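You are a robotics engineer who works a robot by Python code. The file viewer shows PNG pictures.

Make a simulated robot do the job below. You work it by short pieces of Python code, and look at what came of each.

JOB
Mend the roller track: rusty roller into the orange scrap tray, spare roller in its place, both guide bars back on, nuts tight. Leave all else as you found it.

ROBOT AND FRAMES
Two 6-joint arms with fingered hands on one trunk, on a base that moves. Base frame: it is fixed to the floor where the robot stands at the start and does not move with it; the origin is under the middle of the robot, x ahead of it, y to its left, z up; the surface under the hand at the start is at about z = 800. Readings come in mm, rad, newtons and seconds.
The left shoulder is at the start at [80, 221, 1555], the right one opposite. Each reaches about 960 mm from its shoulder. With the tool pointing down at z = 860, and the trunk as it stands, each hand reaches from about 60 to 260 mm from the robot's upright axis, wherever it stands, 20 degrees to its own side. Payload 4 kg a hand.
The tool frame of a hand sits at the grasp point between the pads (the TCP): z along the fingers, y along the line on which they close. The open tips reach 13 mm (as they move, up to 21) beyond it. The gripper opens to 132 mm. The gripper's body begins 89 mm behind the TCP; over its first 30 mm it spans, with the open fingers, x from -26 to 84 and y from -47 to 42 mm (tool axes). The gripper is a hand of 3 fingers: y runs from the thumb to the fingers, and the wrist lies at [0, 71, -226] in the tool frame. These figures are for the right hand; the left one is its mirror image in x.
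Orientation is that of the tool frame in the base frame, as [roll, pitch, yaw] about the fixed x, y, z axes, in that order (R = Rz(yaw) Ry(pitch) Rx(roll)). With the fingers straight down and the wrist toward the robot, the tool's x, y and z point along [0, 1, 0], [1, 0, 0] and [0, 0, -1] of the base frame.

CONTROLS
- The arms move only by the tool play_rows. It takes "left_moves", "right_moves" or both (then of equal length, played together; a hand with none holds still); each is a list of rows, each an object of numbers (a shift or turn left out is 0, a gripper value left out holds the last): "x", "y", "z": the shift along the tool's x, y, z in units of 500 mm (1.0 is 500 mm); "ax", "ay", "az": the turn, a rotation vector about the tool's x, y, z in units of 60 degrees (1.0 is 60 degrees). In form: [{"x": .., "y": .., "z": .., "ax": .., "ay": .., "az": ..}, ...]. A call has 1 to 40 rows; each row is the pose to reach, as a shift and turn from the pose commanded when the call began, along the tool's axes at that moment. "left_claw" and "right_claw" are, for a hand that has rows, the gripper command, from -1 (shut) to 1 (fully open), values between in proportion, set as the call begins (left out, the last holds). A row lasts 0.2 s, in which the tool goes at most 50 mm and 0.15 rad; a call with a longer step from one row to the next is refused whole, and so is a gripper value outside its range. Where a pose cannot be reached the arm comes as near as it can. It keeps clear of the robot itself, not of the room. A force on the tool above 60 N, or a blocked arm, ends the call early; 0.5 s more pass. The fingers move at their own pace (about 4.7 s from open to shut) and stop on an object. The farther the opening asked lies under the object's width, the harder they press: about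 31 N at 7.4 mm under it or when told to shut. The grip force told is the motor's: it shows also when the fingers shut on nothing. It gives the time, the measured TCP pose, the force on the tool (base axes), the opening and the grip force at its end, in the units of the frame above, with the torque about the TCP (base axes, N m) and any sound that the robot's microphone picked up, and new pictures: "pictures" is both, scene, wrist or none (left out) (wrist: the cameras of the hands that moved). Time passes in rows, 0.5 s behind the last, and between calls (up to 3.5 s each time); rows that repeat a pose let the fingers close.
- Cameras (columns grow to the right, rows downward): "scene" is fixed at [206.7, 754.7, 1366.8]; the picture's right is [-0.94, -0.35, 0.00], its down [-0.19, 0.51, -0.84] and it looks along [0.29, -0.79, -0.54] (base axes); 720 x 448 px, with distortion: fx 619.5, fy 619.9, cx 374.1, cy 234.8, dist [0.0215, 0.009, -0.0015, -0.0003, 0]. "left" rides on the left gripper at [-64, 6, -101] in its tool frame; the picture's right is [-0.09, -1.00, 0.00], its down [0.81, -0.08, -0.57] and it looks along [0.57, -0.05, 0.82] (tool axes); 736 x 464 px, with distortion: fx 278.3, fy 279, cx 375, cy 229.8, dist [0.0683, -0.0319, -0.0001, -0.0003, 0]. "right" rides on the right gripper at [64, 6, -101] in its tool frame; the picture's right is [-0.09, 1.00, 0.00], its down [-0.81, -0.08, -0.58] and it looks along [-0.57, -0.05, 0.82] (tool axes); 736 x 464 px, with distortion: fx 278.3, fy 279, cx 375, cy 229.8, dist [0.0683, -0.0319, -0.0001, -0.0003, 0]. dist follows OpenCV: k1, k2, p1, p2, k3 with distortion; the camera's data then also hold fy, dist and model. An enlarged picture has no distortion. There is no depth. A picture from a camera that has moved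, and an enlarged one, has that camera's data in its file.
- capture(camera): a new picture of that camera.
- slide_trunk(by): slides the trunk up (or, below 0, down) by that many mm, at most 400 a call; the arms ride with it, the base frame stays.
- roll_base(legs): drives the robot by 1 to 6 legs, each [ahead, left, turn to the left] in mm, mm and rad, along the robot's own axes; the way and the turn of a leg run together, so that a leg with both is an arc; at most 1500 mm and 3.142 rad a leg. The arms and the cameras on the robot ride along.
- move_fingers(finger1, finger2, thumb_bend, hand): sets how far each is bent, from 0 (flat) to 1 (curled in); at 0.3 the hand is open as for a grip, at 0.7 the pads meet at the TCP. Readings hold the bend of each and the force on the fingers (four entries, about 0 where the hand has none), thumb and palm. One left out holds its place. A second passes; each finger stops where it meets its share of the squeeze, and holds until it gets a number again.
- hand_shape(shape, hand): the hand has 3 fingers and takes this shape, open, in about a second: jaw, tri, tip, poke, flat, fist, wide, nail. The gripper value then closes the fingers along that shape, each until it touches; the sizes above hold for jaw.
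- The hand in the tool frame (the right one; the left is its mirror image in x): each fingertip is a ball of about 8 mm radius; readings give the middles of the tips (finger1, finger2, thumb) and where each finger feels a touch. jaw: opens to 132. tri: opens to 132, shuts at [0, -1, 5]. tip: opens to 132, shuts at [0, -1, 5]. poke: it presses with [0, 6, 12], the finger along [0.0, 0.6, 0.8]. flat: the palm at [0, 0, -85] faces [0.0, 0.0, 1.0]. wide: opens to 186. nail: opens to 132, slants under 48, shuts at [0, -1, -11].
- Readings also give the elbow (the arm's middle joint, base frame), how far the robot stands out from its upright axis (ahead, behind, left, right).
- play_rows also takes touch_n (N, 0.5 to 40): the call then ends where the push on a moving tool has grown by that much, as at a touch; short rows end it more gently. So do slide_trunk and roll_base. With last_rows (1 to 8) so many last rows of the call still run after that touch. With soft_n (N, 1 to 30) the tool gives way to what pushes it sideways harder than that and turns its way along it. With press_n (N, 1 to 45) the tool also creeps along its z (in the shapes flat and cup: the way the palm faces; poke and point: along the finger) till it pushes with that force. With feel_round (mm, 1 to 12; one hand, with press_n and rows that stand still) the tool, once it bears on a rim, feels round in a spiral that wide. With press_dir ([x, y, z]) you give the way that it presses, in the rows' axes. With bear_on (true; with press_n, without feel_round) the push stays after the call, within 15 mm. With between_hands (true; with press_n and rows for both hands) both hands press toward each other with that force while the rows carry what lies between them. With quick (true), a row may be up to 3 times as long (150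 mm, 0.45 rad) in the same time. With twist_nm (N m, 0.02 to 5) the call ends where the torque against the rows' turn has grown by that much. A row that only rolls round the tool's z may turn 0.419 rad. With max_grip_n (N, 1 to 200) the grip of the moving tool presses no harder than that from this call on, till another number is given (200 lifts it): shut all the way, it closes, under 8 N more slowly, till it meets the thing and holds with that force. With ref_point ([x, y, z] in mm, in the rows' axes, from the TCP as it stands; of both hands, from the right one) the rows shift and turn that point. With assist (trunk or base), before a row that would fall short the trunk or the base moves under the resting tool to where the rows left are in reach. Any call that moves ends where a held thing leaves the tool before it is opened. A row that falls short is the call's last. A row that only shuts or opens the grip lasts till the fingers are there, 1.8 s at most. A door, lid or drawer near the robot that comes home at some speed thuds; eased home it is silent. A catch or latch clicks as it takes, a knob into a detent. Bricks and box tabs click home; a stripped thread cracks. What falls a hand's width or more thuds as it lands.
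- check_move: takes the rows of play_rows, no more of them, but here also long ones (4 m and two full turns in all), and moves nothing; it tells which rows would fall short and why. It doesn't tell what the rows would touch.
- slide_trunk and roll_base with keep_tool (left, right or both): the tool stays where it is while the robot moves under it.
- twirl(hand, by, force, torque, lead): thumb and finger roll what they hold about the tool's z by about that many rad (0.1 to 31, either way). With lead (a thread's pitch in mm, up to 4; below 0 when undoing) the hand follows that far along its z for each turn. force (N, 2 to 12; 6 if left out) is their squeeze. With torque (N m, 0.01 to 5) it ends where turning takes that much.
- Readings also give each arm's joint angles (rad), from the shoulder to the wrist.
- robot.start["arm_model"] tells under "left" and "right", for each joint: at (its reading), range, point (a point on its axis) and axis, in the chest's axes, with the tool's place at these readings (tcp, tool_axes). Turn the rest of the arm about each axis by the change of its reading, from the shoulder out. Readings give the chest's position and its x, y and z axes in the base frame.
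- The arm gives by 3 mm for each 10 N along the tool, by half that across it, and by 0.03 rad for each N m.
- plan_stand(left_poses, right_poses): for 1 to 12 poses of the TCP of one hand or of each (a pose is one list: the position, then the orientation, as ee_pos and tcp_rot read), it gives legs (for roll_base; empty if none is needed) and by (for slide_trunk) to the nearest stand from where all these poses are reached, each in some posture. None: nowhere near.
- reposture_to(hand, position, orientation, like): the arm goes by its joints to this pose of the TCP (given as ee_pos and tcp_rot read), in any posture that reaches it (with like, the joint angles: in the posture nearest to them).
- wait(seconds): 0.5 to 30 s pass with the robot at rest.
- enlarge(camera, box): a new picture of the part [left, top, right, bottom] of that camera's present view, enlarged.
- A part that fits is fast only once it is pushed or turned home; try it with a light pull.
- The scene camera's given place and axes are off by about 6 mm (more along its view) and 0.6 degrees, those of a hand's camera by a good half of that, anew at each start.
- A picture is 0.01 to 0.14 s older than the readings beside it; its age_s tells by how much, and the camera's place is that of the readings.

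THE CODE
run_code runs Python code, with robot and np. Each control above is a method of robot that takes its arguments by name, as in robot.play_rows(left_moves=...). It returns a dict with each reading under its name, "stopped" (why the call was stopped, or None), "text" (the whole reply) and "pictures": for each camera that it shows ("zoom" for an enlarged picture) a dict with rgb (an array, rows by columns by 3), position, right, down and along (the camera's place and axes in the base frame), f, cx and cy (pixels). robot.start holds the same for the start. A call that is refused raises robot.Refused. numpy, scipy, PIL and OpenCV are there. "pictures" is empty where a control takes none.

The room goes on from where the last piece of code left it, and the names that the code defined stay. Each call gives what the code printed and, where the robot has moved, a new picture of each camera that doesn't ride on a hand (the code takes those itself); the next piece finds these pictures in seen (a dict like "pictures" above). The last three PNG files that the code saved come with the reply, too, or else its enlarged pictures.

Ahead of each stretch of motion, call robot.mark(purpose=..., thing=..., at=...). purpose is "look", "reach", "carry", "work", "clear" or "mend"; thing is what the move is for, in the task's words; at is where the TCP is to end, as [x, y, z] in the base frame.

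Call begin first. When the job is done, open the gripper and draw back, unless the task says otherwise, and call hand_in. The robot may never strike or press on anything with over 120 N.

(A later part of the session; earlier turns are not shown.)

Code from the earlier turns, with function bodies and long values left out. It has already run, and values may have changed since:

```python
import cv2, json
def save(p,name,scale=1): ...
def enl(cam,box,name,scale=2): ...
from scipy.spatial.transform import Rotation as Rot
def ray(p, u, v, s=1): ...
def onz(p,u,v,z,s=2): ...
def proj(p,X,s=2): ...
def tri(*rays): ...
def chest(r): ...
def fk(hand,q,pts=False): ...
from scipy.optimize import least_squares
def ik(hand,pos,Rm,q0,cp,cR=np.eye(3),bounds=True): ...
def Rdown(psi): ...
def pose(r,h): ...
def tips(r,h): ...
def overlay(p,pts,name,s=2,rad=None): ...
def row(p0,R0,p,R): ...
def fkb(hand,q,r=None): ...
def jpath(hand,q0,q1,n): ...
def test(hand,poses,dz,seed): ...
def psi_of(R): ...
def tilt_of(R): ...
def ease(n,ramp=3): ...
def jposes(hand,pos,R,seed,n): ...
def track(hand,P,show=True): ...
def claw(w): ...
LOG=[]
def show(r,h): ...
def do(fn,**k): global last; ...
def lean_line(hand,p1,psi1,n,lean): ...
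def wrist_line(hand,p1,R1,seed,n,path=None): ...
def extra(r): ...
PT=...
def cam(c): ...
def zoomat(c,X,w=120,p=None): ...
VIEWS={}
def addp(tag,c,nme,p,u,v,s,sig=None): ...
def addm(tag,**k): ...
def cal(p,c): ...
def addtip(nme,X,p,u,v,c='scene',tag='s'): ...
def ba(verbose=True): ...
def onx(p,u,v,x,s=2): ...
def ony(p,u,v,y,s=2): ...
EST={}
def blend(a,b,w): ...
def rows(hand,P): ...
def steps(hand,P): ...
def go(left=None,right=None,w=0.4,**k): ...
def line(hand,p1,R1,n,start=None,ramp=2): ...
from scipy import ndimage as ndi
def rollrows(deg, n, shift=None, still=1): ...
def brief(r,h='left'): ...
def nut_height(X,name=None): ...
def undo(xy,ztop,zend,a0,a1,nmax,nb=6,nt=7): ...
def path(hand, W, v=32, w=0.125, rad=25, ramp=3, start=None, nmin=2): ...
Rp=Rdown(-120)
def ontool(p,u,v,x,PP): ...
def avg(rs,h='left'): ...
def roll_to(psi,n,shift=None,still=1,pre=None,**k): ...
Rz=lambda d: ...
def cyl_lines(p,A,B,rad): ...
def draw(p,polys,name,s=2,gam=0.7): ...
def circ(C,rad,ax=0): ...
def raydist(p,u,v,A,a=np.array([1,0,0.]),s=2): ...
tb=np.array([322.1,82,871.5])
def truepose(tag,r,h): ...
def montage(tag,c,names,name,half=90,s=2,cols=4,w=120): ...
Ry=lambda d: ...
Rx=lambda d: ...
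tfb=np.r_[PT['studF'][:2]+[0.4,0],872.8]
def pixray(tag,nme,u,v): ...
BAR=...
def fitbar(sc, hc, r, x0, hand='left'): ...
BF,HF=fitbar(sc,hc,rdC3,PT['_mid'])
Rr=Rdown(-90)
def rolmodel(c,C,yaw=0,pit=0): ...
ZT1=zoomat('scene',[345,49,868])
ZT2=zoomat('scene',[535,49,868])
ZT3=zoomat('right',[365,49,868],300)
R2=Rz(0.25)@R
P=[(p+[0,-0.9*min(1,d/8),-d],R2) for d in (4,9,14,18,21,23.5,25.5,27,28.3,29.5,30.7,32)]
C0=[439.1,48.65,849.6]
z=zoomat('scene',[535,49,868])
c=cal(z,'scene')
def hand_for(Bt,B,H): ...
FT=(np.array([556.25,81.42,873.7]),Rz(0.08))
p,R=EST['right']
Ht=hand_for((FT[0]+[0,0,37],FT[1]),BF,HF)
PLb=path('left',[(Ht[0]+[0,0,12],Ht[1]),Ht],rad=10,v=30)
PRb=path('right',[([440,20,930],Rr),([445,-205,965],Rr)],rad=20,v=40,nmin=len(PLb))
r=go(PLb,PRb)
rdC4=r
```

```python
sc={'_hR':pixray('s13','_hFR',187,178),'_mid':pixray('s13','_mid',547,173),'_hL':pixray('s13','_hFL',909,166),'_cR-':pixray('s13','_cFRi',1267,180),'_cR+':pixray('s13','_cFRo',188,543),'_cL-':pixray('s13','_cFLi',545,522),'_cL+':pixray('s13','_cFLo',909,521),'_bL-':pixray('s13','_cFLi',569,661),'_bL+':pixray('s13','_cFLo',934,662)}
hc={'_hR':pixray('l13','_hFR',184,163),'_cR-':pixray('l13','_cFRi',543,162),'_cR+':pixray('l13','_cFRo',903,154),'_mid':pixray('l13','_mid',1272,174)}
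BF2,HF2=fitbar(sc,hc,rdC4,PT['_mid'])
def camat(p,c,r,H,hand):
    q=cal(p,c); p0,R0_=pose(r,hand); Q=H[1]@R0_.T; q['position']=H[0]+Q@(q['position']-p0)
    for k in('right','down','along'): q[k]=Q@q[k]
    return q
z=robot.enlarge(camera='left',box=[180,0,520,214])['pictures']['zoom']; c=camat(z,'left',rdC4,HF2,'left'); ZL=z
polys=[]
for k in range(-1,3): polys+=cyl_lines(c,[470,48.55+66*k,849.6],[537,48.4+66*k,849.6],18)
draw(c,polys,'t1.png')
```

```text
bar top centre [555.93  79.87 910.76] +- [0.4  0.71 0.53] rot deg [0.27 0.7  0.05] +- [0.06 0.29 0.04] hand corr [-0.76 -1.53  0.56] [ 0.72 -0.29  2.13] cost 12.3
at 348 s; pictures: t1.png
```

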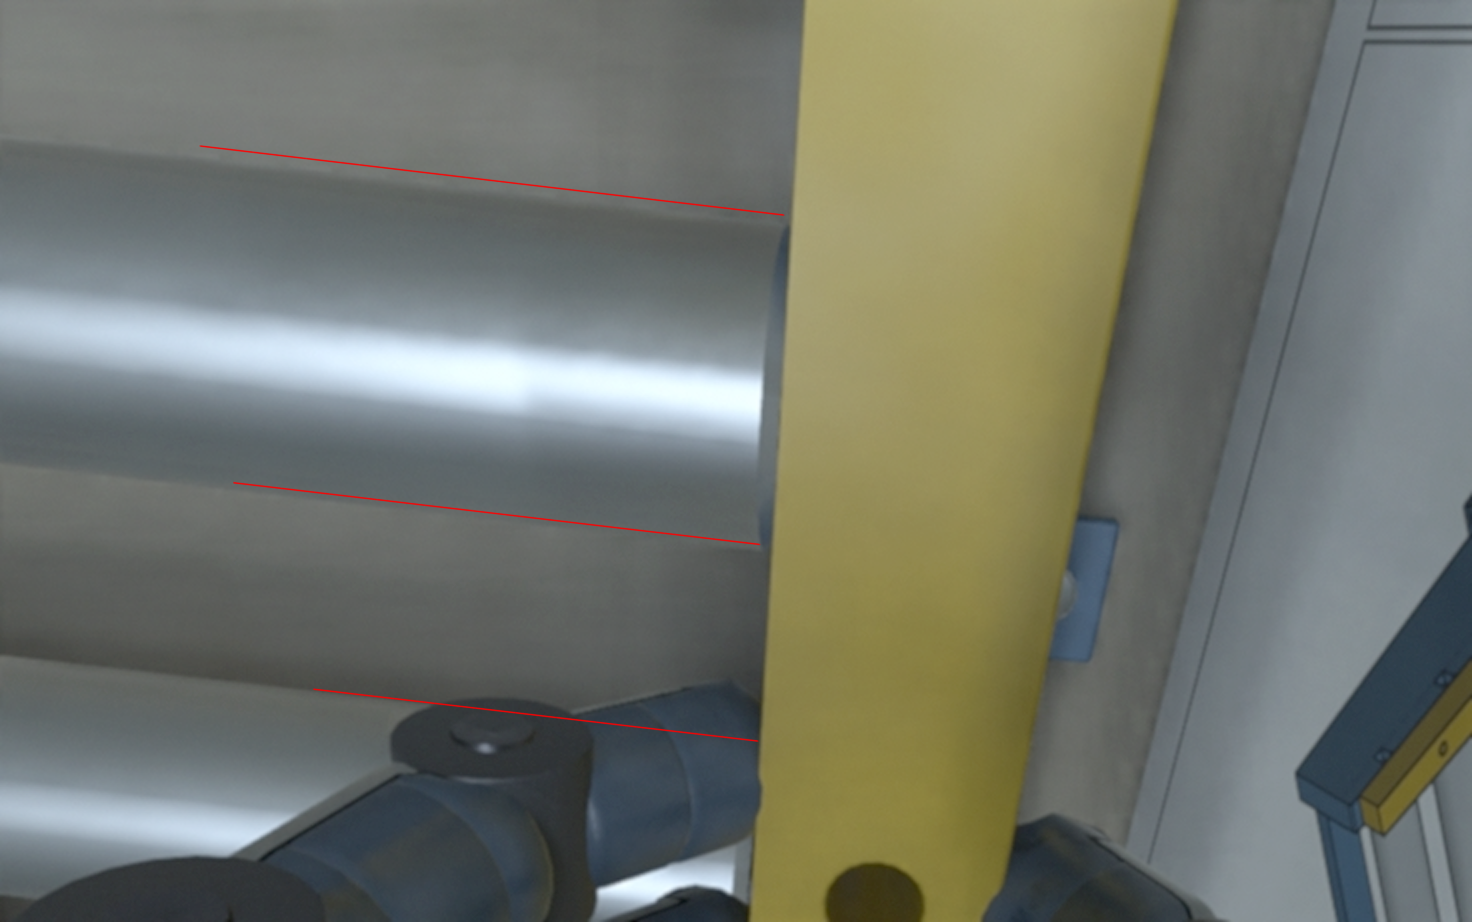

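```python
B=(BF2[0]+[0,0.4,0.2],BF2[1]); EST['left']=(HF2[0]+[0,0.4,0.2],HF2[1])
P=[hand_for((FT[0]+[0,0,d],Ry(0.2)@FT[1]),B,EST['left']) for d in (34,31,28.5,26,22,18,14.5,11.5,8.5,5.5,3,1.3,0,-1,-2,-3)]
r=go(P,touch_n=6); rdC5=r
montage('s14','scene',['hFR','studF','hFL','cFRi','cFRo','cFLi','cFLo'],'m1.png')
z=zoomat('left',tfb,240); overlay(cal(z,'left'),[PT['studF']],'t2.png',1)
```

```text
left t 351.6 pos [556.8  81.6 872. ] psi 179.91 ztool [-54.  -6.] F [0.7, 1.0, -1.0] T [-0.01, 0.01, 0.01] w 20.8 g 20.3 stop stopped in row 16 (left hand): the force on the tool changed by as much as was asked; the commanded pose now lies on the row's line, as far along as the tool got
    tips [[-12.1, 16.1, 4.7], [11.6, 16.9, 4.9], [0.1, -18.4, 3.2]] ff [9.5, 10.7, 0.0, 0.1, 20.8, 0.0] q [-0.32  0.15  0.    1.48 -0.22 -1.02 -2.77] chest [4.5, -0.6, 1484.6]
   >> left_touch: [[-12.0, 12.6, 5.4], [11.8, 11.8, 4.9], [0.0, -12.3, 2.4]]
   >> left joints allow a turn about the tool's z of: [0.175, -2.094]
   >> stopped in row 16 (left hand): the force on the tool changed by as much as was asked; the commanded pose now lies on the row's line, as far along as the tool got
at 352 s; pictures: scene, m1.png, t2.png
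```

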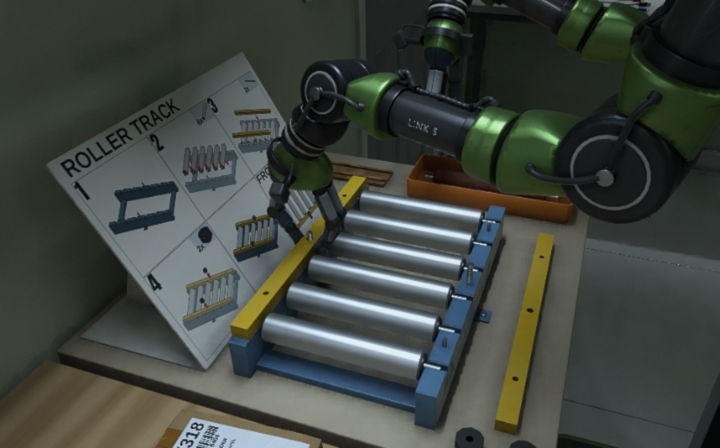

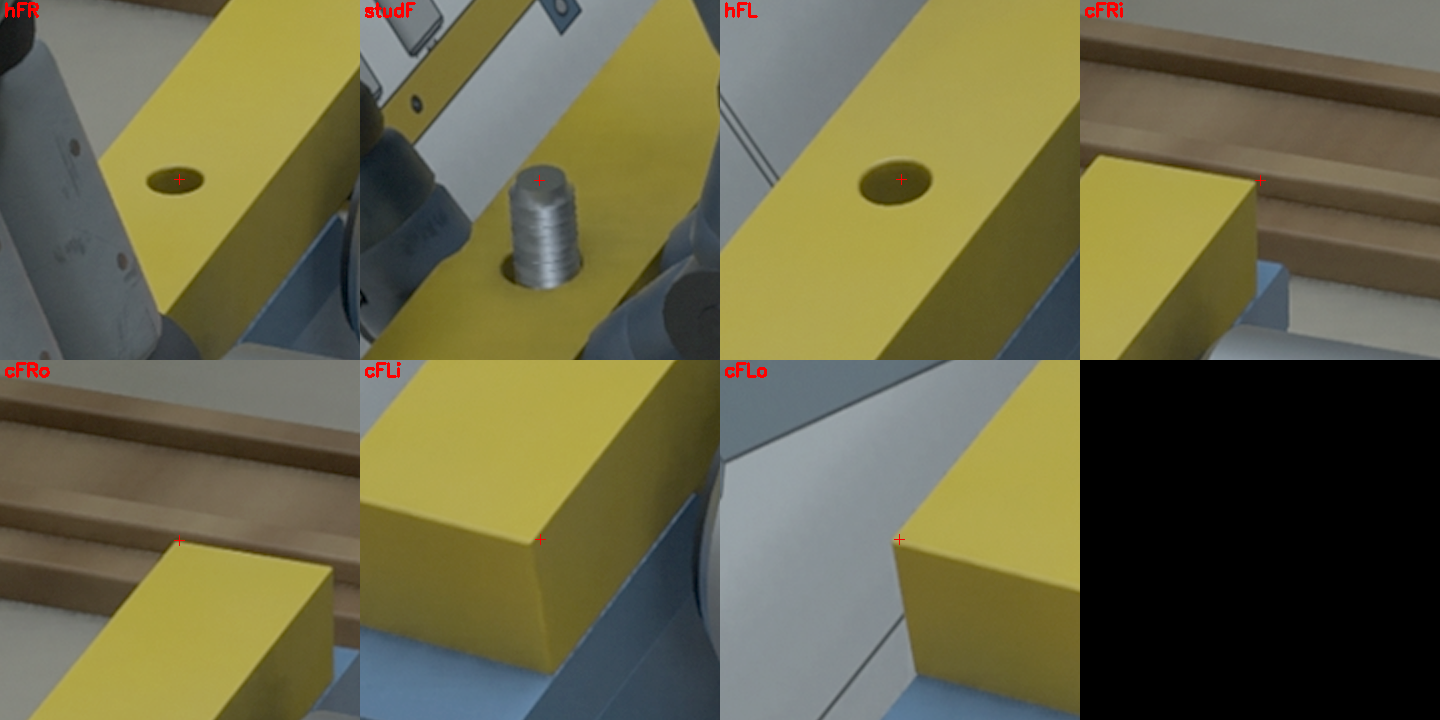

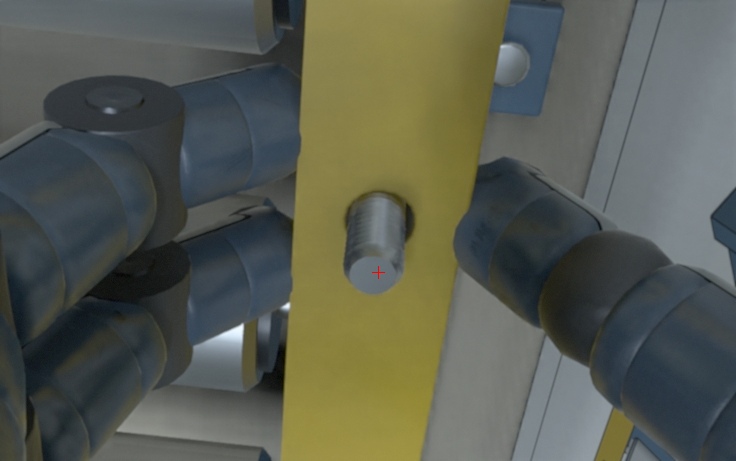

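```python
for k,v in BAR.items(): PT['t'+k]=np.array([236.5,68,818.2])+v
montage('s15','scene',['t_hR','t_mid','t_hL','t_cR-','t_cR+','t_cL-','t_cL+'],'m1.png')
montage('r15','right',['t_hR','t_mid','t_hL','t_cR-','t_cR+','t_cL-','t_cL+','studN'],'m2.png')
```

```text
at 352 s; pictures: m1.png, m2.png
```

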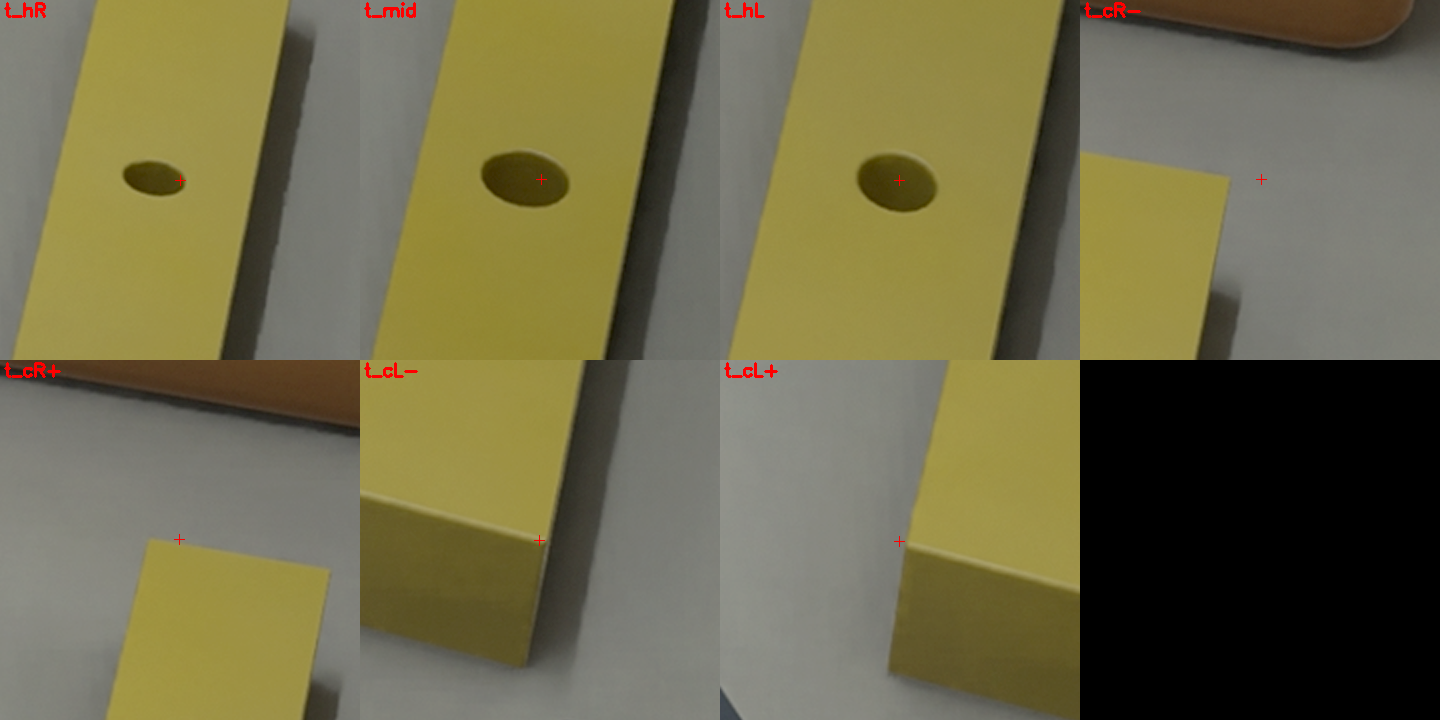

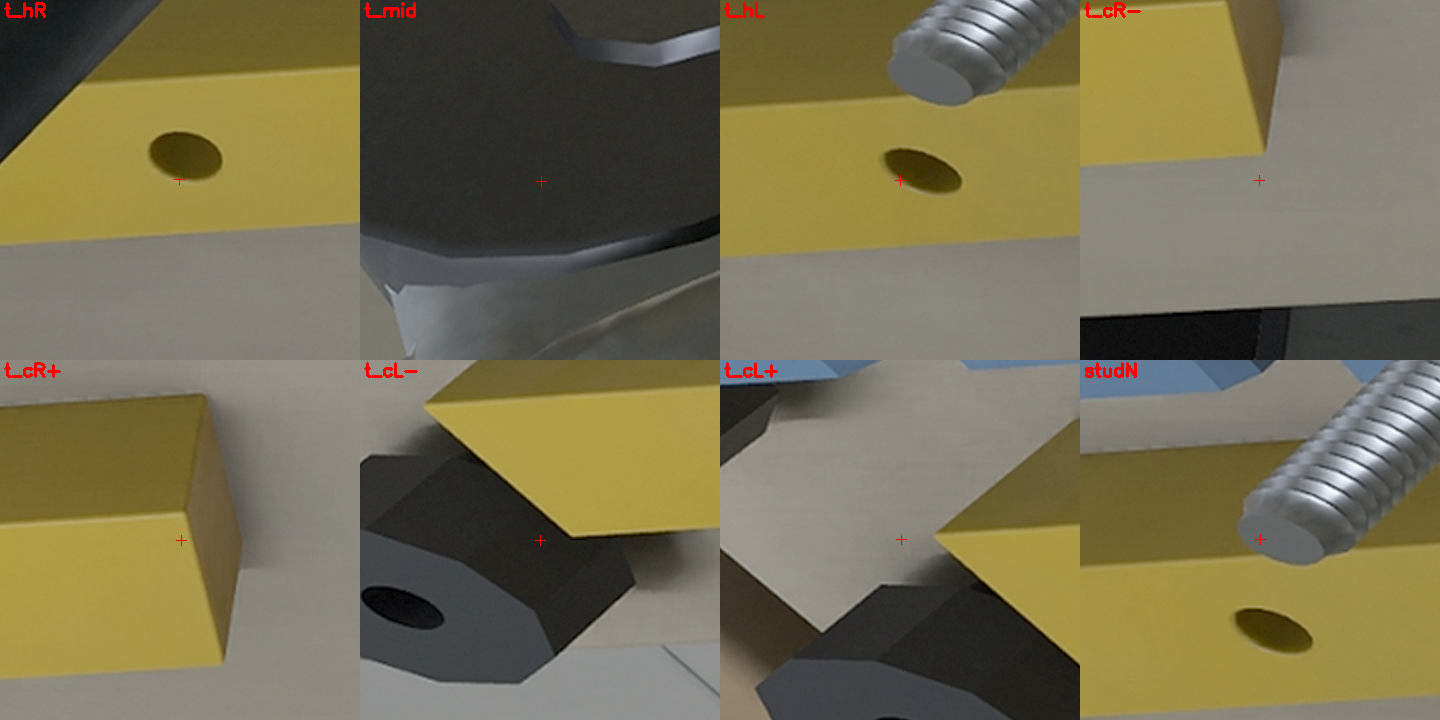

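```python
def rz(ry,z): o,d=ry; return o+d*(z-o[2])/d[2]
a=rz(pixray('s15','t_hR',154,178),818.2); m=rz(pixray('s15','t_mid',526,179),818.2); b=rz(pixray('s15','t_hL',897,181),818.2); print(a,m,b)
yawb=np.degrees(np.arctan2(a[0]-b[0],b[1]-a[1])); print(yawb)
EST['left']=blend(pose(rdC5,'left'),hand_for((FT[0],Ry(0.2)@FT[1]),B,(HF2[0]+[0,0.4,0.2],HF2[1])),0.4); p,R=EST['left']; print(p)
Rnb=Ry(2.8)@Rdown(-180+yawb); tnb=np.array([m[0],m[1],817.6])
robot.mark(purpose='reach',thing='near guide bar',at=tnb.round(1).tolist())
P=[(p,R)]+path('left',[(np.r_[p[:2],922],R),(np.r_[tnb[:2],922],Rnb),(tnb+[0,0,8],Rnb)],rad=[22,28],v=34); track('left',P)
r=go(P,left_claw=claw(38)); rdN=r
PT['t_mid']=m; PT['t_hR']=a
montage('l16','left',['t_hR','t_mid'],'m2.png')
montage('s14','scene',['hFR','studF','hFL','cFRi','cFRo','cFLi','cFLo'],'m1.png')
```

```text
[239.75 -63.3  818.2 ] [238.11  68.6  818.2 ] [236.73 200.27 818.2 ]
0.6564802822145492
[555.86  80.93 872.84]
left min [-0.99 -0.54  0.    1.47 -0.6  -1.32 -2.79  0.  ] max [-0.32  0.16  0.    2.22 -0.21 -1.02 -1.96  0.  ] maxstep 0.1414885859225845
left t 356.3 pos [237.4  68.2 824.1] psi -179.15 ztool [-53.   1.] F [0.8, -0.1, -0.4] T [-0.02, 0.04, -0.03] w 37.2 g 0.1 stop None
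    tips [[-11.7, 27.8, 5.0], [12.5, 26.7, 4.7], [0.4, -27.9, 3.9]] ff [0.0, 0.0, 0.0, 0.0, 0.1, 0.0] q [-1.   -0.52  0.    1.95 -0.6  -1.13 -1.95] chest [1.3, -0.4, 1484.8]
   >> left joints allow a turn about the tool's z of: [0.698, -1.396]
at 356 s; pictures: scene, m2.png, m1.png
```

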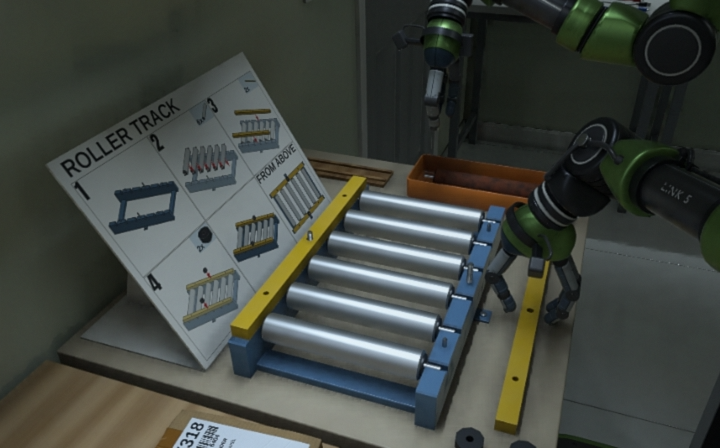

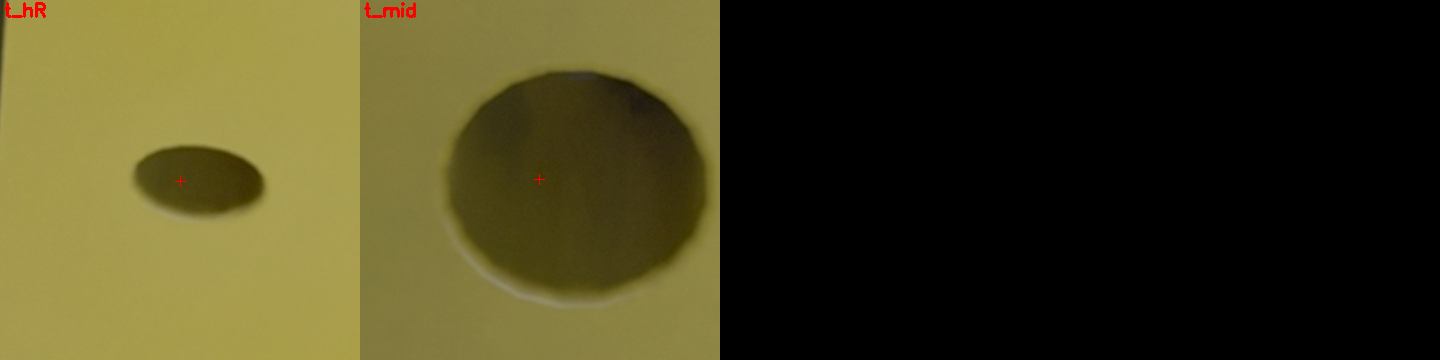

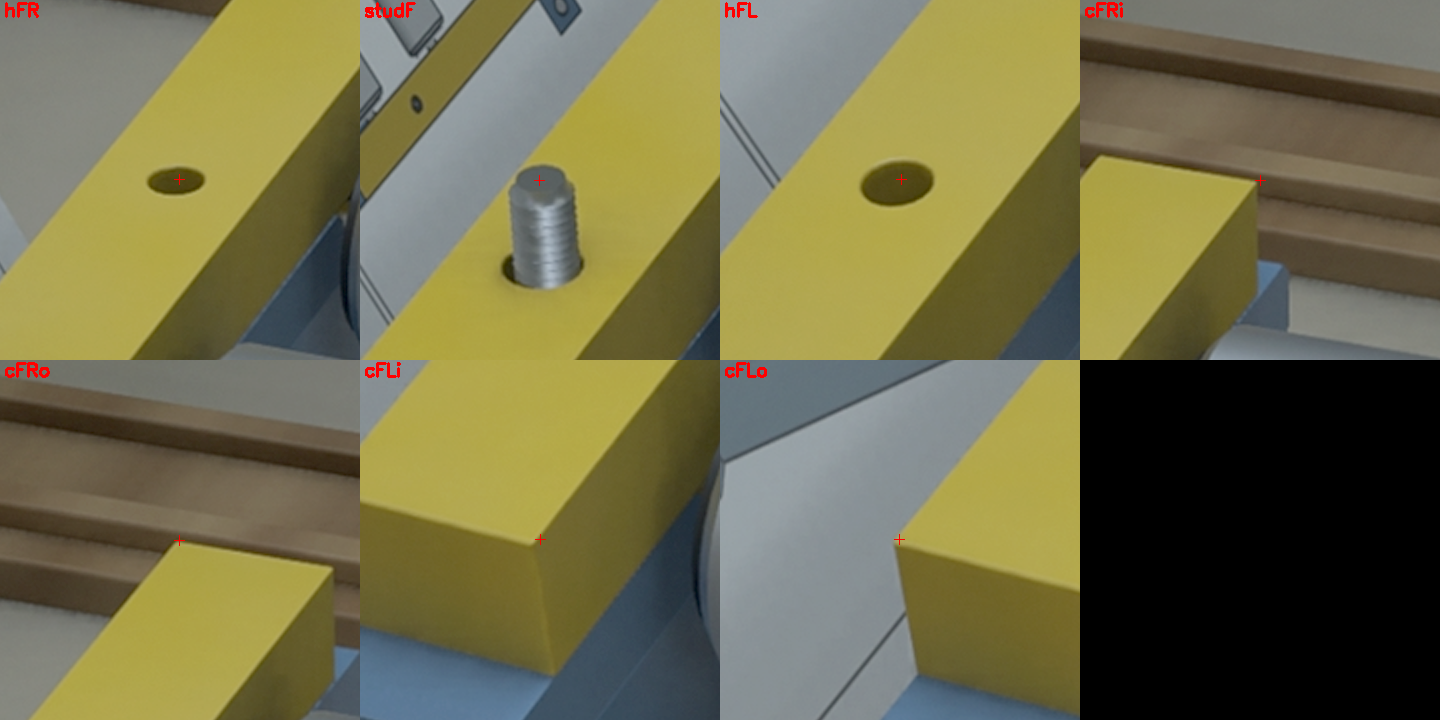

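```python
EST['left']=(np.array([236.4,68.4,824.4]),EST['left'][1])
r=go(line('left',tnb+[0.2,0,0],Rnb,3),touch_n=3,w=0.15)
r=go([EST['left']]*2,left_claw=-1,max_grip_n=20,w=0.1); assert 18<r['left_gripper_width']<24
HN=EST['left']; BN=(m,Rz(yawb)); NT=(np.array([322.0,81.88,873.7]),Rz(0.03))
Ht=hand_for((NT[0]+[0,0,37],NT[1]),BN,HN)
robot.mark(purpose='carry',thing='near guide bar',at=(Ht[0]-[0,0,37]).round(1).tolist())
P=path('left',[(np.r_[HN[0][:2],919],HN[1]),(Ht[0]+[0,0,8],Ht[1]),Ht],rad=[28,7],v=20); track('left',P)
r=go(P); rdN2=r
for k,v in BAR.items(): PT['t'+k]=NT[0]+[0,0,37]+v
montage('s17','scene',['t_hR','t_mid','t_hL','t_cL-','t_cL+'],'m1.png')
montage('r17','right',['t_hR','t_mid','t_cR-','t_cR+','studN','pNR'],'m2.png')
montage('l17','left',['t_hR','t_mid','t_cR-','t_cR+'],'m3.png')
```

```text
left t 357.2 pos [239.9  69.1 818.6] psi -179.09 ztool [-53.  -1.] F [1.0, 1.0, -0.1] T [0.0, 0.0, -0.02] w 37.2 g 0.2 stop None
    tips [[-11.7, 27.8, 5.0], [12.5, 26.7, 4.7], [0.4, -27.9, 3.9]] ff [0.1, 0.0, 0.1, 0.0, 0.0, 0.1] q [-0.99 -0.51  0.    1.92 -0.61 -1.11 -1.94] chest [1.3, -0.5, 1484.8]
   >> left joints allow a turn about the tool's z of: [0.524, -1.396]
left t 358.8 pos [240.2  69.4 816.5] psi -179.09 ztool [-53.  -1.] F [0.3, -0.2, 0.3] T [-0.04, -0.02, -0.01] w 20.8 g 19.5 stop None
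    tips [[-12.0, 17.4, 4.9], [12.1, 17.8, 4.9], [0.4, -17.2, 3.4]] ff [9.5, 9.7, 0.0, 0.0, 19.1, 0.0] q [-0.99 -0.51  0.    1.92 -0.61 -1.11 -1.94] chest [1.4, -0.5, 1484.8]
   >> left_mean force: [-0.09, 0.02, 0.72]
   >> left_touch: [[-12.4, 12.9, 5.6], [12.6, 13.1, 5.0], [0.6, -10.6, 2.8]]
   >> right_mean force: [0.12, -0.04, 0.12]
   >> left joints allow a turn about the tool's z of: [0.524, -1.396]
left min [-0.98 -0.54  0.    1.93 -0.6  -1.3  -2.46  0.  ] max [-0.64 -0.4   0.    2.22 -0.39 -1.11 -1.97  0.  ] maxstep 0.08753098229113343
left t 361.7 pos [323.4  81.4 910.2] psi -179.67 ztool [-43.  -0.] F [0.2, -0.2, -1.9] T [0.01, 0.01, 0.02] w 20.6 g 20.4 stop None
    tips [[-12.0, 17.4, 4.9], [12.1, 17.8, 4.9], [0.4, -17.2, 3.4]] ff [9.4, 9.4, 0.0, 0.0, 18.8, 0.1] q [-0.65 -0.41  0.    2.13 -0.41 -1.21 -2.44] chest [1.5, -0.6, 1484.8]
   >> left_touch: [[-12.4, 13.2, 5.0], [11.9, 13.0, 4.9], [-0.6, -11.2, 4.0]]
   >> left joints allow a turn about the tool's z of: [0.349, -1.222]
at 362 s; pictures: scene, m1.png, m2.png, m3.png
```

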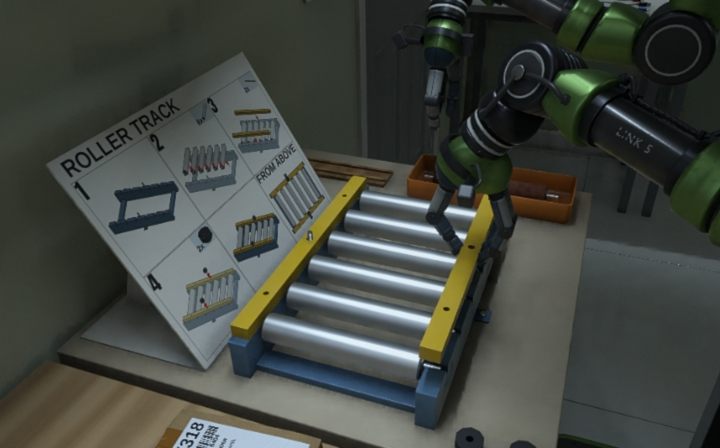

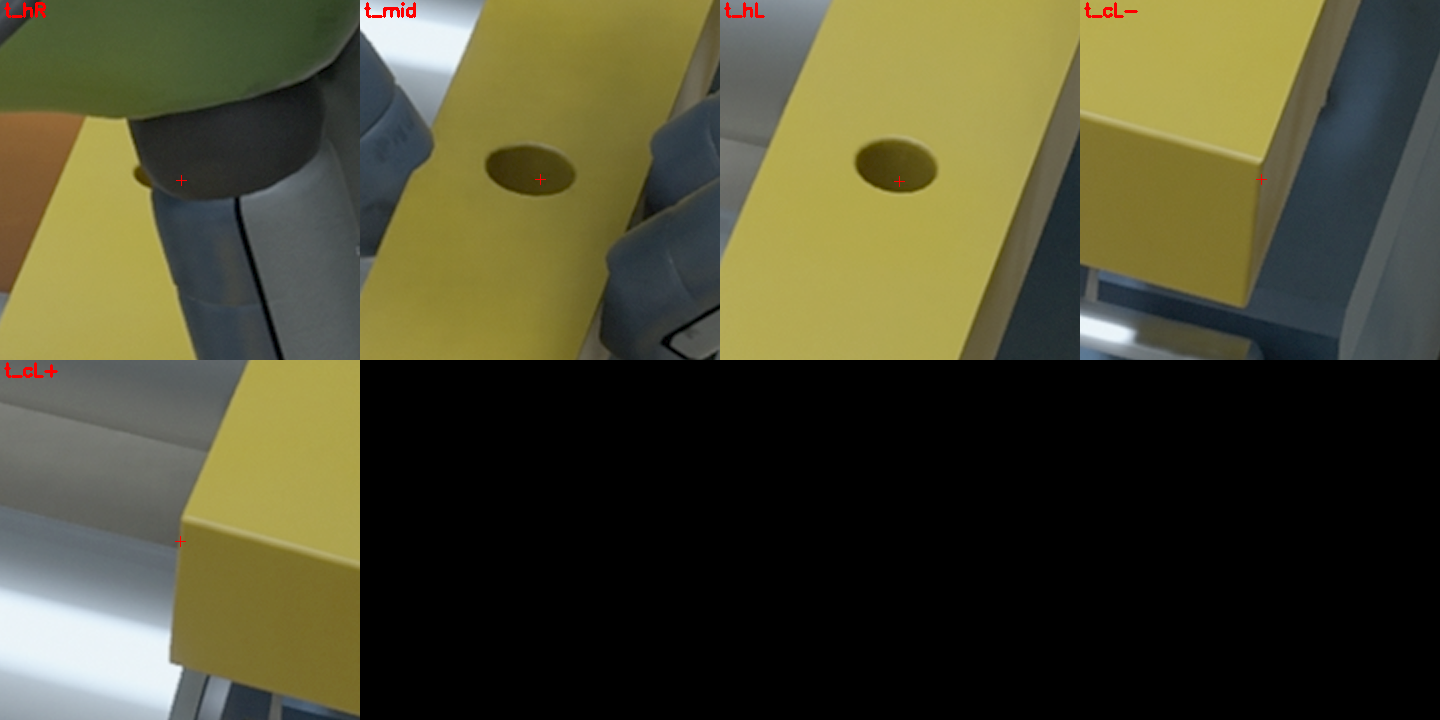

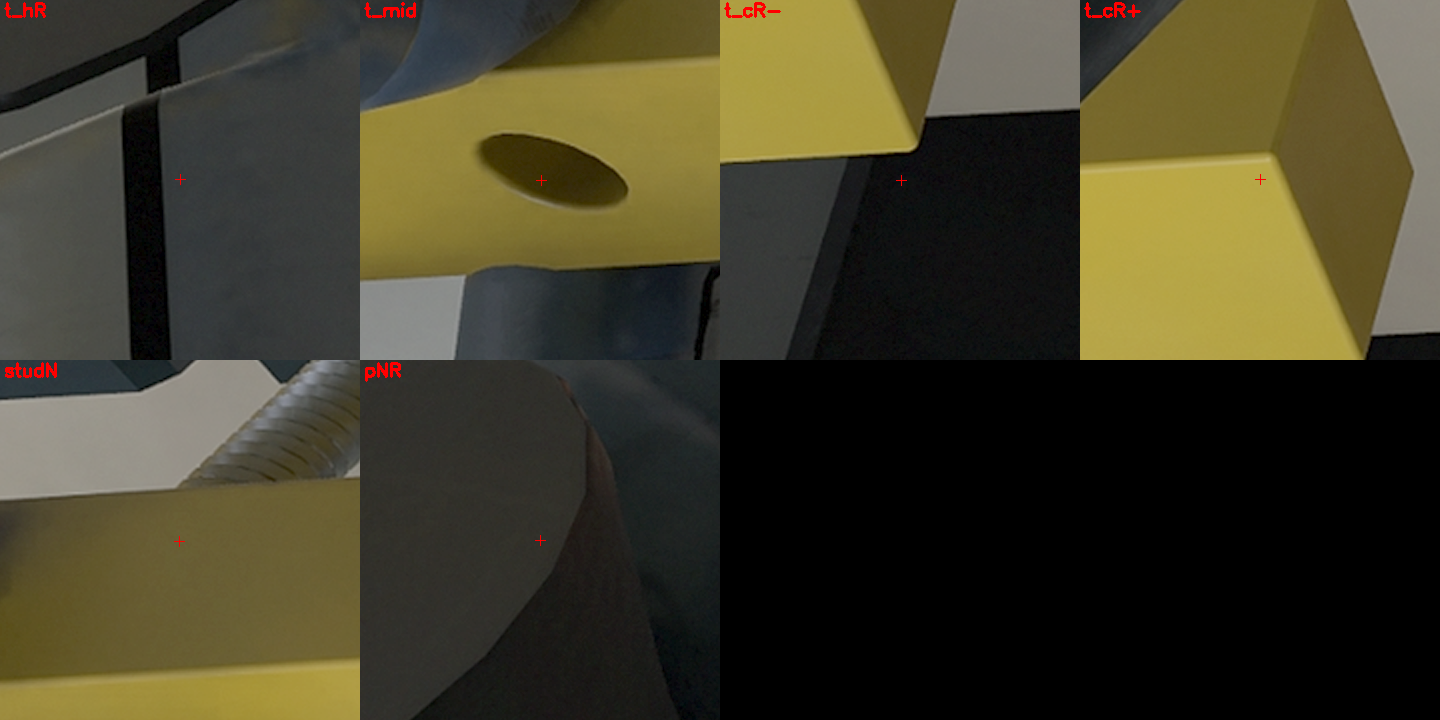

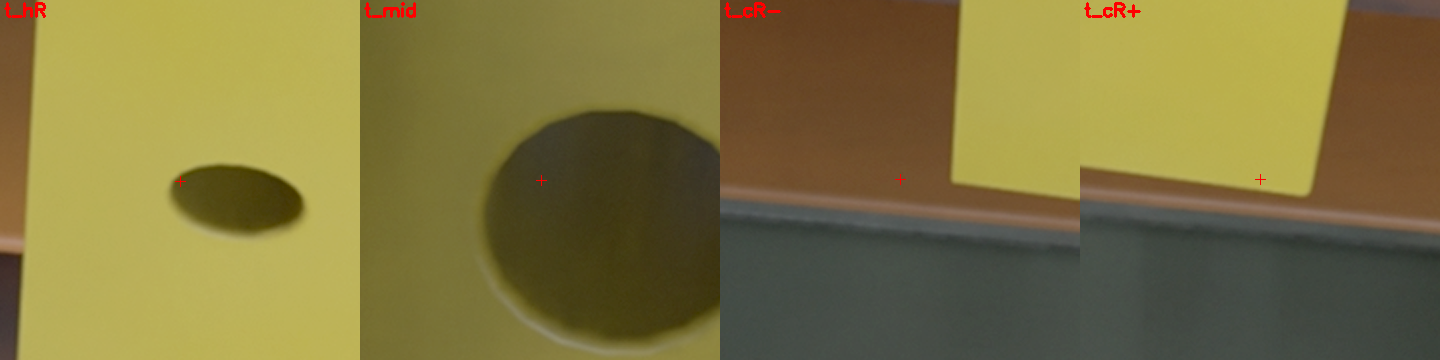

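```python
def camray(tag,nme,u,v):
    c,z,u0,v0,s,ox,oy=VIEWS[tag,nme]; d=np.array([((u-ox-(s-1)/2)/s+u0-z['cx'])/z['f'],((v-oy-(s-1)/2)/s+v0-z['cy'])/z['f'],1]); return d/np.linalg.norm(d)
def resect(tag,nme,c,obs):
    q=cal(VIEWS[tag,nme][1],c); A=np.stack([q['right'],q['down'],q['along']],1); o=q['position']
    def res(x):
        B=Rot.from_rotvec(x[3:]).as_matrix()@A; out=[]
        for X,d in obs:
            Y=B.T@(X-o-x[:3]); out+=list((Y/np.linalg.norm(Y)-d)/0.0008)
        return np.r_[out,x[:3]/0.9,x[3:]/0.003]
    s=least_squares(res,np.zeros(6),x_scale='jac'); print('resect',s.x[:3],s.x[3:]*1000,2*s.cost); return o+s.x[:3],Rot.from_rotvec(s.x[3:]).as_matrix()@A
oR,AR=resect('r15','studN','right',[(PT['studN'],camray('r15','studN',1281,540)),(a,camray('r15','t_hR',185,157)),(b,camray('r15','t_hL',922,172))])
sc={'_mid':pixray('s17','t_mid',530,169),'_hL':pixray('s17','t_hL',896,165),'_cL-':pixray('s17','t_cL-',1263,161),'_cL+':pixray('s17','t_cL+',182,517),'_bL-':pixray('s17','t_cL-',1246,307),'_bL+':pixray('s17','t_cL+',170,661),
    '_cR-':(oR,AR@camray('r17','t_cR-',917,152)),'_cR+':(oR,AR@camray('r17','t_cR+',1272,156))}
BAR['_mid2']=BAR['_mid']; sc['_mid2']=(oR,AR@camray('r17','t_mid',551,172))
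hc={'_hR':pixray('l17','t_hR',236,201),'_mid':pixray('l17','t_mid',615,230),'_cR-':pixray('l17','t_cR-',951,183),'_cR+':pixray('l17','t_cR+',1311,197)}
BN2,HN2=fitbar(sc,hc,rdN2,PT['t_mid'])
_=fitbar({k:v for k,v in sc.items() if k not in('_cR-','_cR+','_mid2')},hc,rdN2,PT['t_mid']); _=fitbar(sc,{},rdN2,PT['t_mid'])
```

```text
resect [-0.07  0.79 -0.45] [ 2.27  1.   -1.84] 4.24233485659319
bar top centre [323.68  81.28 911.5 ] +- [0.1  0.1  0.05] rot deg [ 0.26 -1.73  0.42] +- [0.04 0.18 0.03] hand corr [-1.09  0.5  -0.14] [-0.87  0.22  3.57] cost 40.3
bar top centre [323.59  80.04 910.46] +- [0.21 0.9  0.62] rot deg [ 0.27 -2.03  0.33] +- [0.11 0.29 0.05] hand corr [-1.21 -0.32 -0.56] [1.59 0.04 2.25] cost 7.3
bar top centre [323.68  81.28 911.5 ] +- [0.1  0.1  0.05] rot deg [ 0.26 -1.72  0.42] +- [0.04 0.18 0.03] hand corr [0. 0. 0.] [0. 0. 0.] cost 35.7
at 362 s; pictures: none, as the robot has not moved
```

```python
B=(BN2[0]+[0,-0.2,-0.1],Rz(-0.04)@BN2[1]); H0=(HN2[0]+[0,-0.2,-0.1],HN2[1]); EST['left']=H0
P=[hand_for((NT[0]+[0,0,d],Ry(-0.4)@NT[1]),B,H0) for d in (34.5,31.5,28.7,26,22,18,14.5,11.5,8.5,5.5,3,1.3,0,-1,-2,-3)]
r=go(P,touch_n=6); rdN3=r
montage('s18','scene',['hNR','studN','hNL','cNRi','cNRo','cNLi','cNLo'],'m1.png')
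montage('r18','right',['cNRi','cNRo','studN'],'m2.png')
z=zoomat('left',tb,240); overlay(cal(z,'left'),[PT['studN']],'t2.png',1)
```

```text
left t 365.7 pos [320.5  83.4 872.4] psi 179.67 ztool [-72.  -8.] F [0.9, 1.4, 0.4] T [0.05, 0.0, -0.02] w 20.1 g 20.0 stop stopped in row 16 (left hand): the force on the tool changed by as much as was asked; the commanded pose now lies on the row's line, as far along as the tool got
    tips [[-12.0, 17.4, 4.9], [12.2, 17.2, 5.2], [0.3, -17.9, 3.1]] ff [9.5, 9.4, 0.0, 0.0, 19.2, 0.0] q [-0.63 -0.41  0.    2.03 -0.39 -1.12 -2.43] chest [1.6, -0.7, 1484.8]
   >> left_touch: [[-12.4, 12.5, 5.8], [12.2, 11.9, 4.6], [0.6, -10.9, 3.6]]
   >> left joints allow a turn about the tool's z of: [0.349, -1.396]
   >> stopped in row 16 (left hand): the force on the tool changed by as much as was asked; the commanded pose now lies on the row's line, as far along as the tool got
at 366 s; pictures: scene, m1.png, m2.png, t2.png
```

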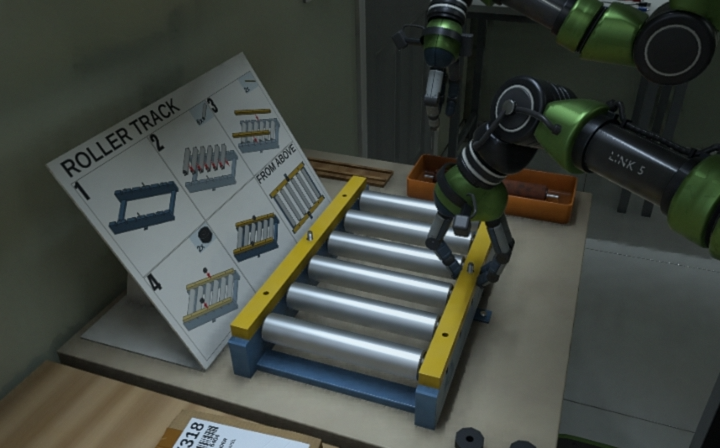

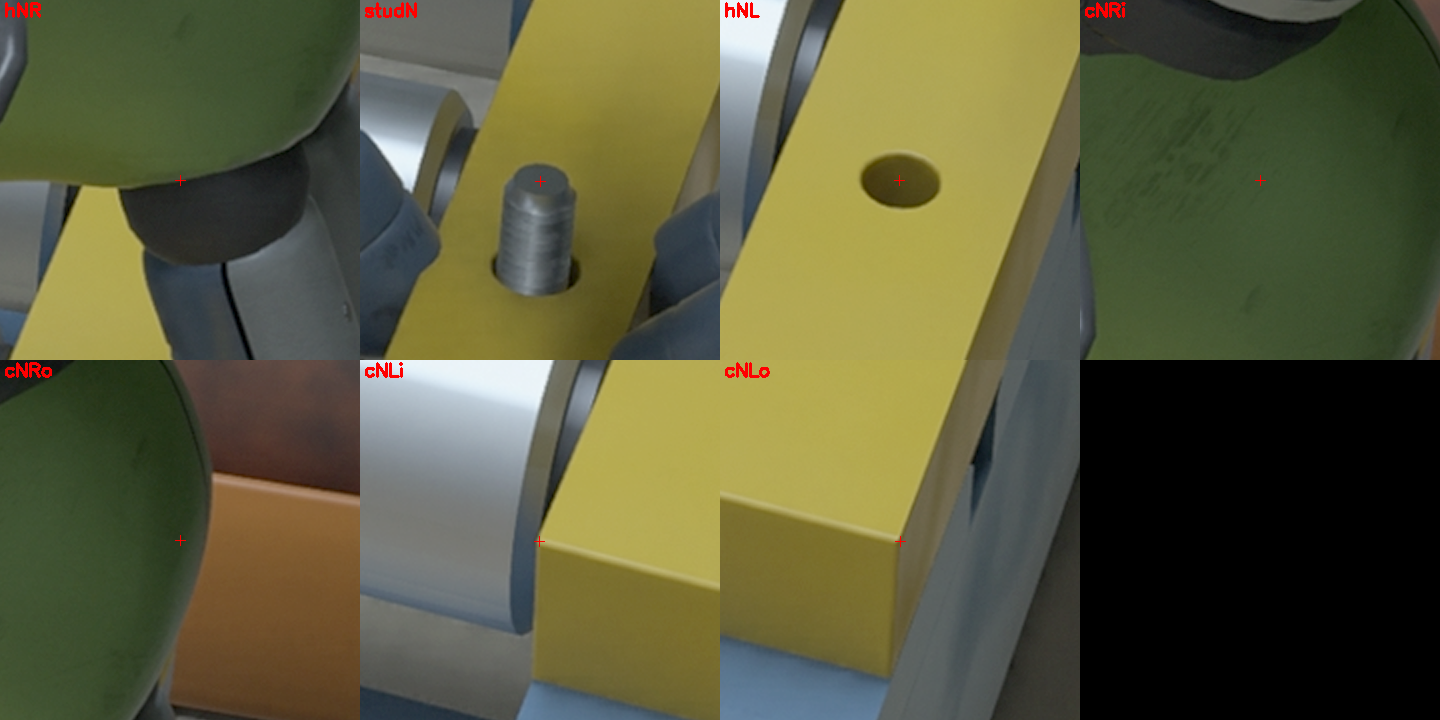

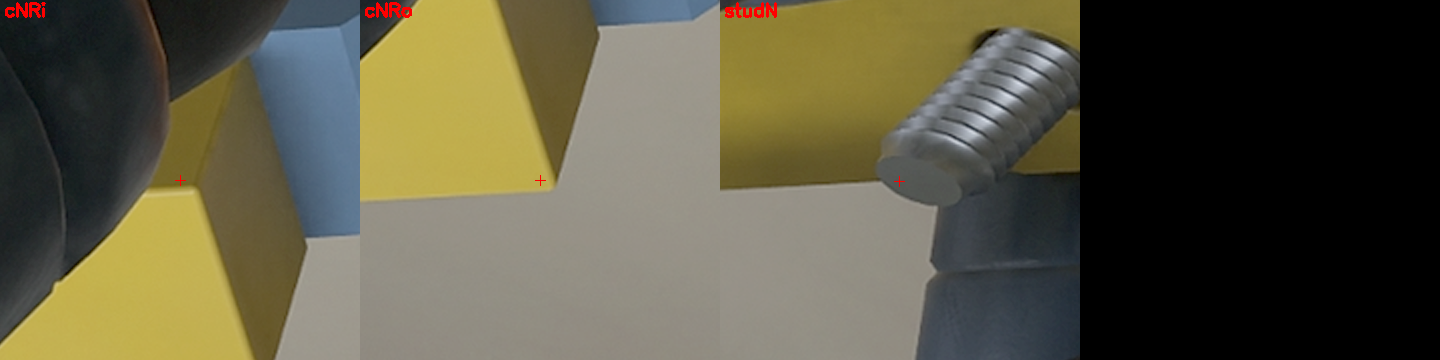

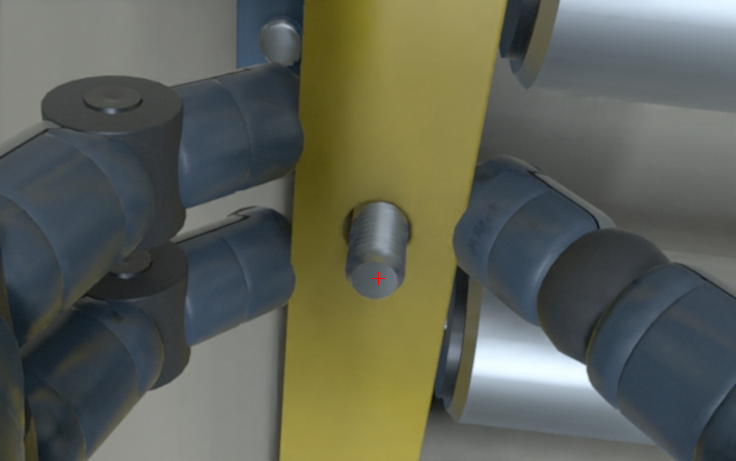

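```python
def hole(c,X,rad=4.25,w=120,span=40,name=None,Rm=np.eye(3)):
    # finds the dark bore near X; gives the calibrated ray and the picture
    z0=zoomat(c,X,w); z=cal(z0,c); g=np.log(cv2.GaussianBlur(np.asarray(z['rgb']).astype(np.float32).mean(2),(0,0),1.0)+4)
    u,v=proj(z,X,1)[0]; a=np.linspace(0,2*np.pi,64,endpoint=False); C=np.stack([np.cos(a),np.sin(a),0*a],1)@Rm.T
    ri=proj(z,X+(rad-0.35)*C,1); ro=proj(z,X+(rad+0.35)*C,1)
    du,dv=np.meshgrid(np.arange(-span,span+.1,0.5),np.arange(-span,span+.1,0.5))
    S=lambda r: ndi.map_coordinates(g,[r[:,1,None,None]+dv,r[:,0,None,None]+du],order=1,mode='nearest')
    sc=np.tanh(S(ro)-S(ri)).mean(0); i=np.unravel_index(sc.argmax(),sc.shape)
    ry=ray(z,u+du[i],v+dv[i],1)
    if name: draw(z,[circ(rz(ry,X[2]),rad,2)],name,2,0.55)
    return ry,round(float(sc.max()),2),z0
ry,s_,_=hole('scene',np.array([269.5,302.5,817.6]),name='t1.png'); nN=rz(ry,817.6); print(nN,s_)
EST['left']=blend(pose(rdN3,'left'),hand_for((NT[0],Ry(-0.4)@NT[1]),B,H0),0.5); p,R=EST['left']; print(p)
tn=np.r_[nN[:2],817.8]-Rp[:,1]*1.4
robot.mark(purpose='reach',thing='nut of the near guide bar',at=tn.round(1).tolist())
P=[(p,R)]+path('left',[(np.r_[p[:2],918],R),(np.r_[tn[:2],905],Rp),(tn+[0,0,12],Rp)],rad=[18,28],v=32); track('left',P); print([x[0].round().tolist() for x in P])
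assert np.linalg.norm(nN[:2]-[269.5,302.5])<4
r=go(P,left_claw=claw(41)); rdP=r
ry,s_,_=hole('left',nN,w=200,name='t2.png'); print(rz(ry,817.6),s_)
```

```text
[268.71 303.24 817.6 ] 0.87
[320.55  82.95 872.34]
left min [-0.62 -0.61  0.    1.98 -0.63 -1.24 -2.46  0.  ] max [ 0.15 -0.4   0.    2.23 -0.37 -1.02 -2.01  0.  ] maxstep 0.11825626184038657
[[321.0, 83.0, 872.0], [321.0, 83.0, 879.0], [321.0, 83.0, 896.0], [318.0, 94.0, 917.0], [312.0, 119.0, 916.0], [307.0, 143.0, 914.0], [301.0, 168.0, 913.0], [295.0, 192.0, 912.0], [290.0, 216.0, 910.0], [284.0, 241.0, 909.0], [278.0, 265.0, 907.0], [273.0, 290.0, 904.0], [269.0, 304.0, 880.0], [269.0, 304.0, 854.0], [269.0, 304.0, 837.0], [269.0, 304.0, 830.0]]
left t 370.1 pos [271.6 305.3 829.7] psi -120.54 ztool [-1. -2.] F [0.2, 0.1, -0.1] T [-0.01, 0.03, 0.0] w 41.8 g 0.0 stop None
    tips [[-11.6, 27.9, 5.1], [11.7, 28.9, 4.9], [-0.6, -29.3, 3.6]] ff [0.0, 0.0, 0.1, 0.1, 0.1, 0.1] q [ 0.15 -0.58  0.    1.99 -0.62 -1.02 -2.02] chest [1.1, -0.6, 1484.8]
   >> left joints allow a turn about the tool's z of: [0.0, -1.571]
[269.11 302.89 817.6 ] 0.94
at 370 s; pictures: scene, t1.png, t2.png
```

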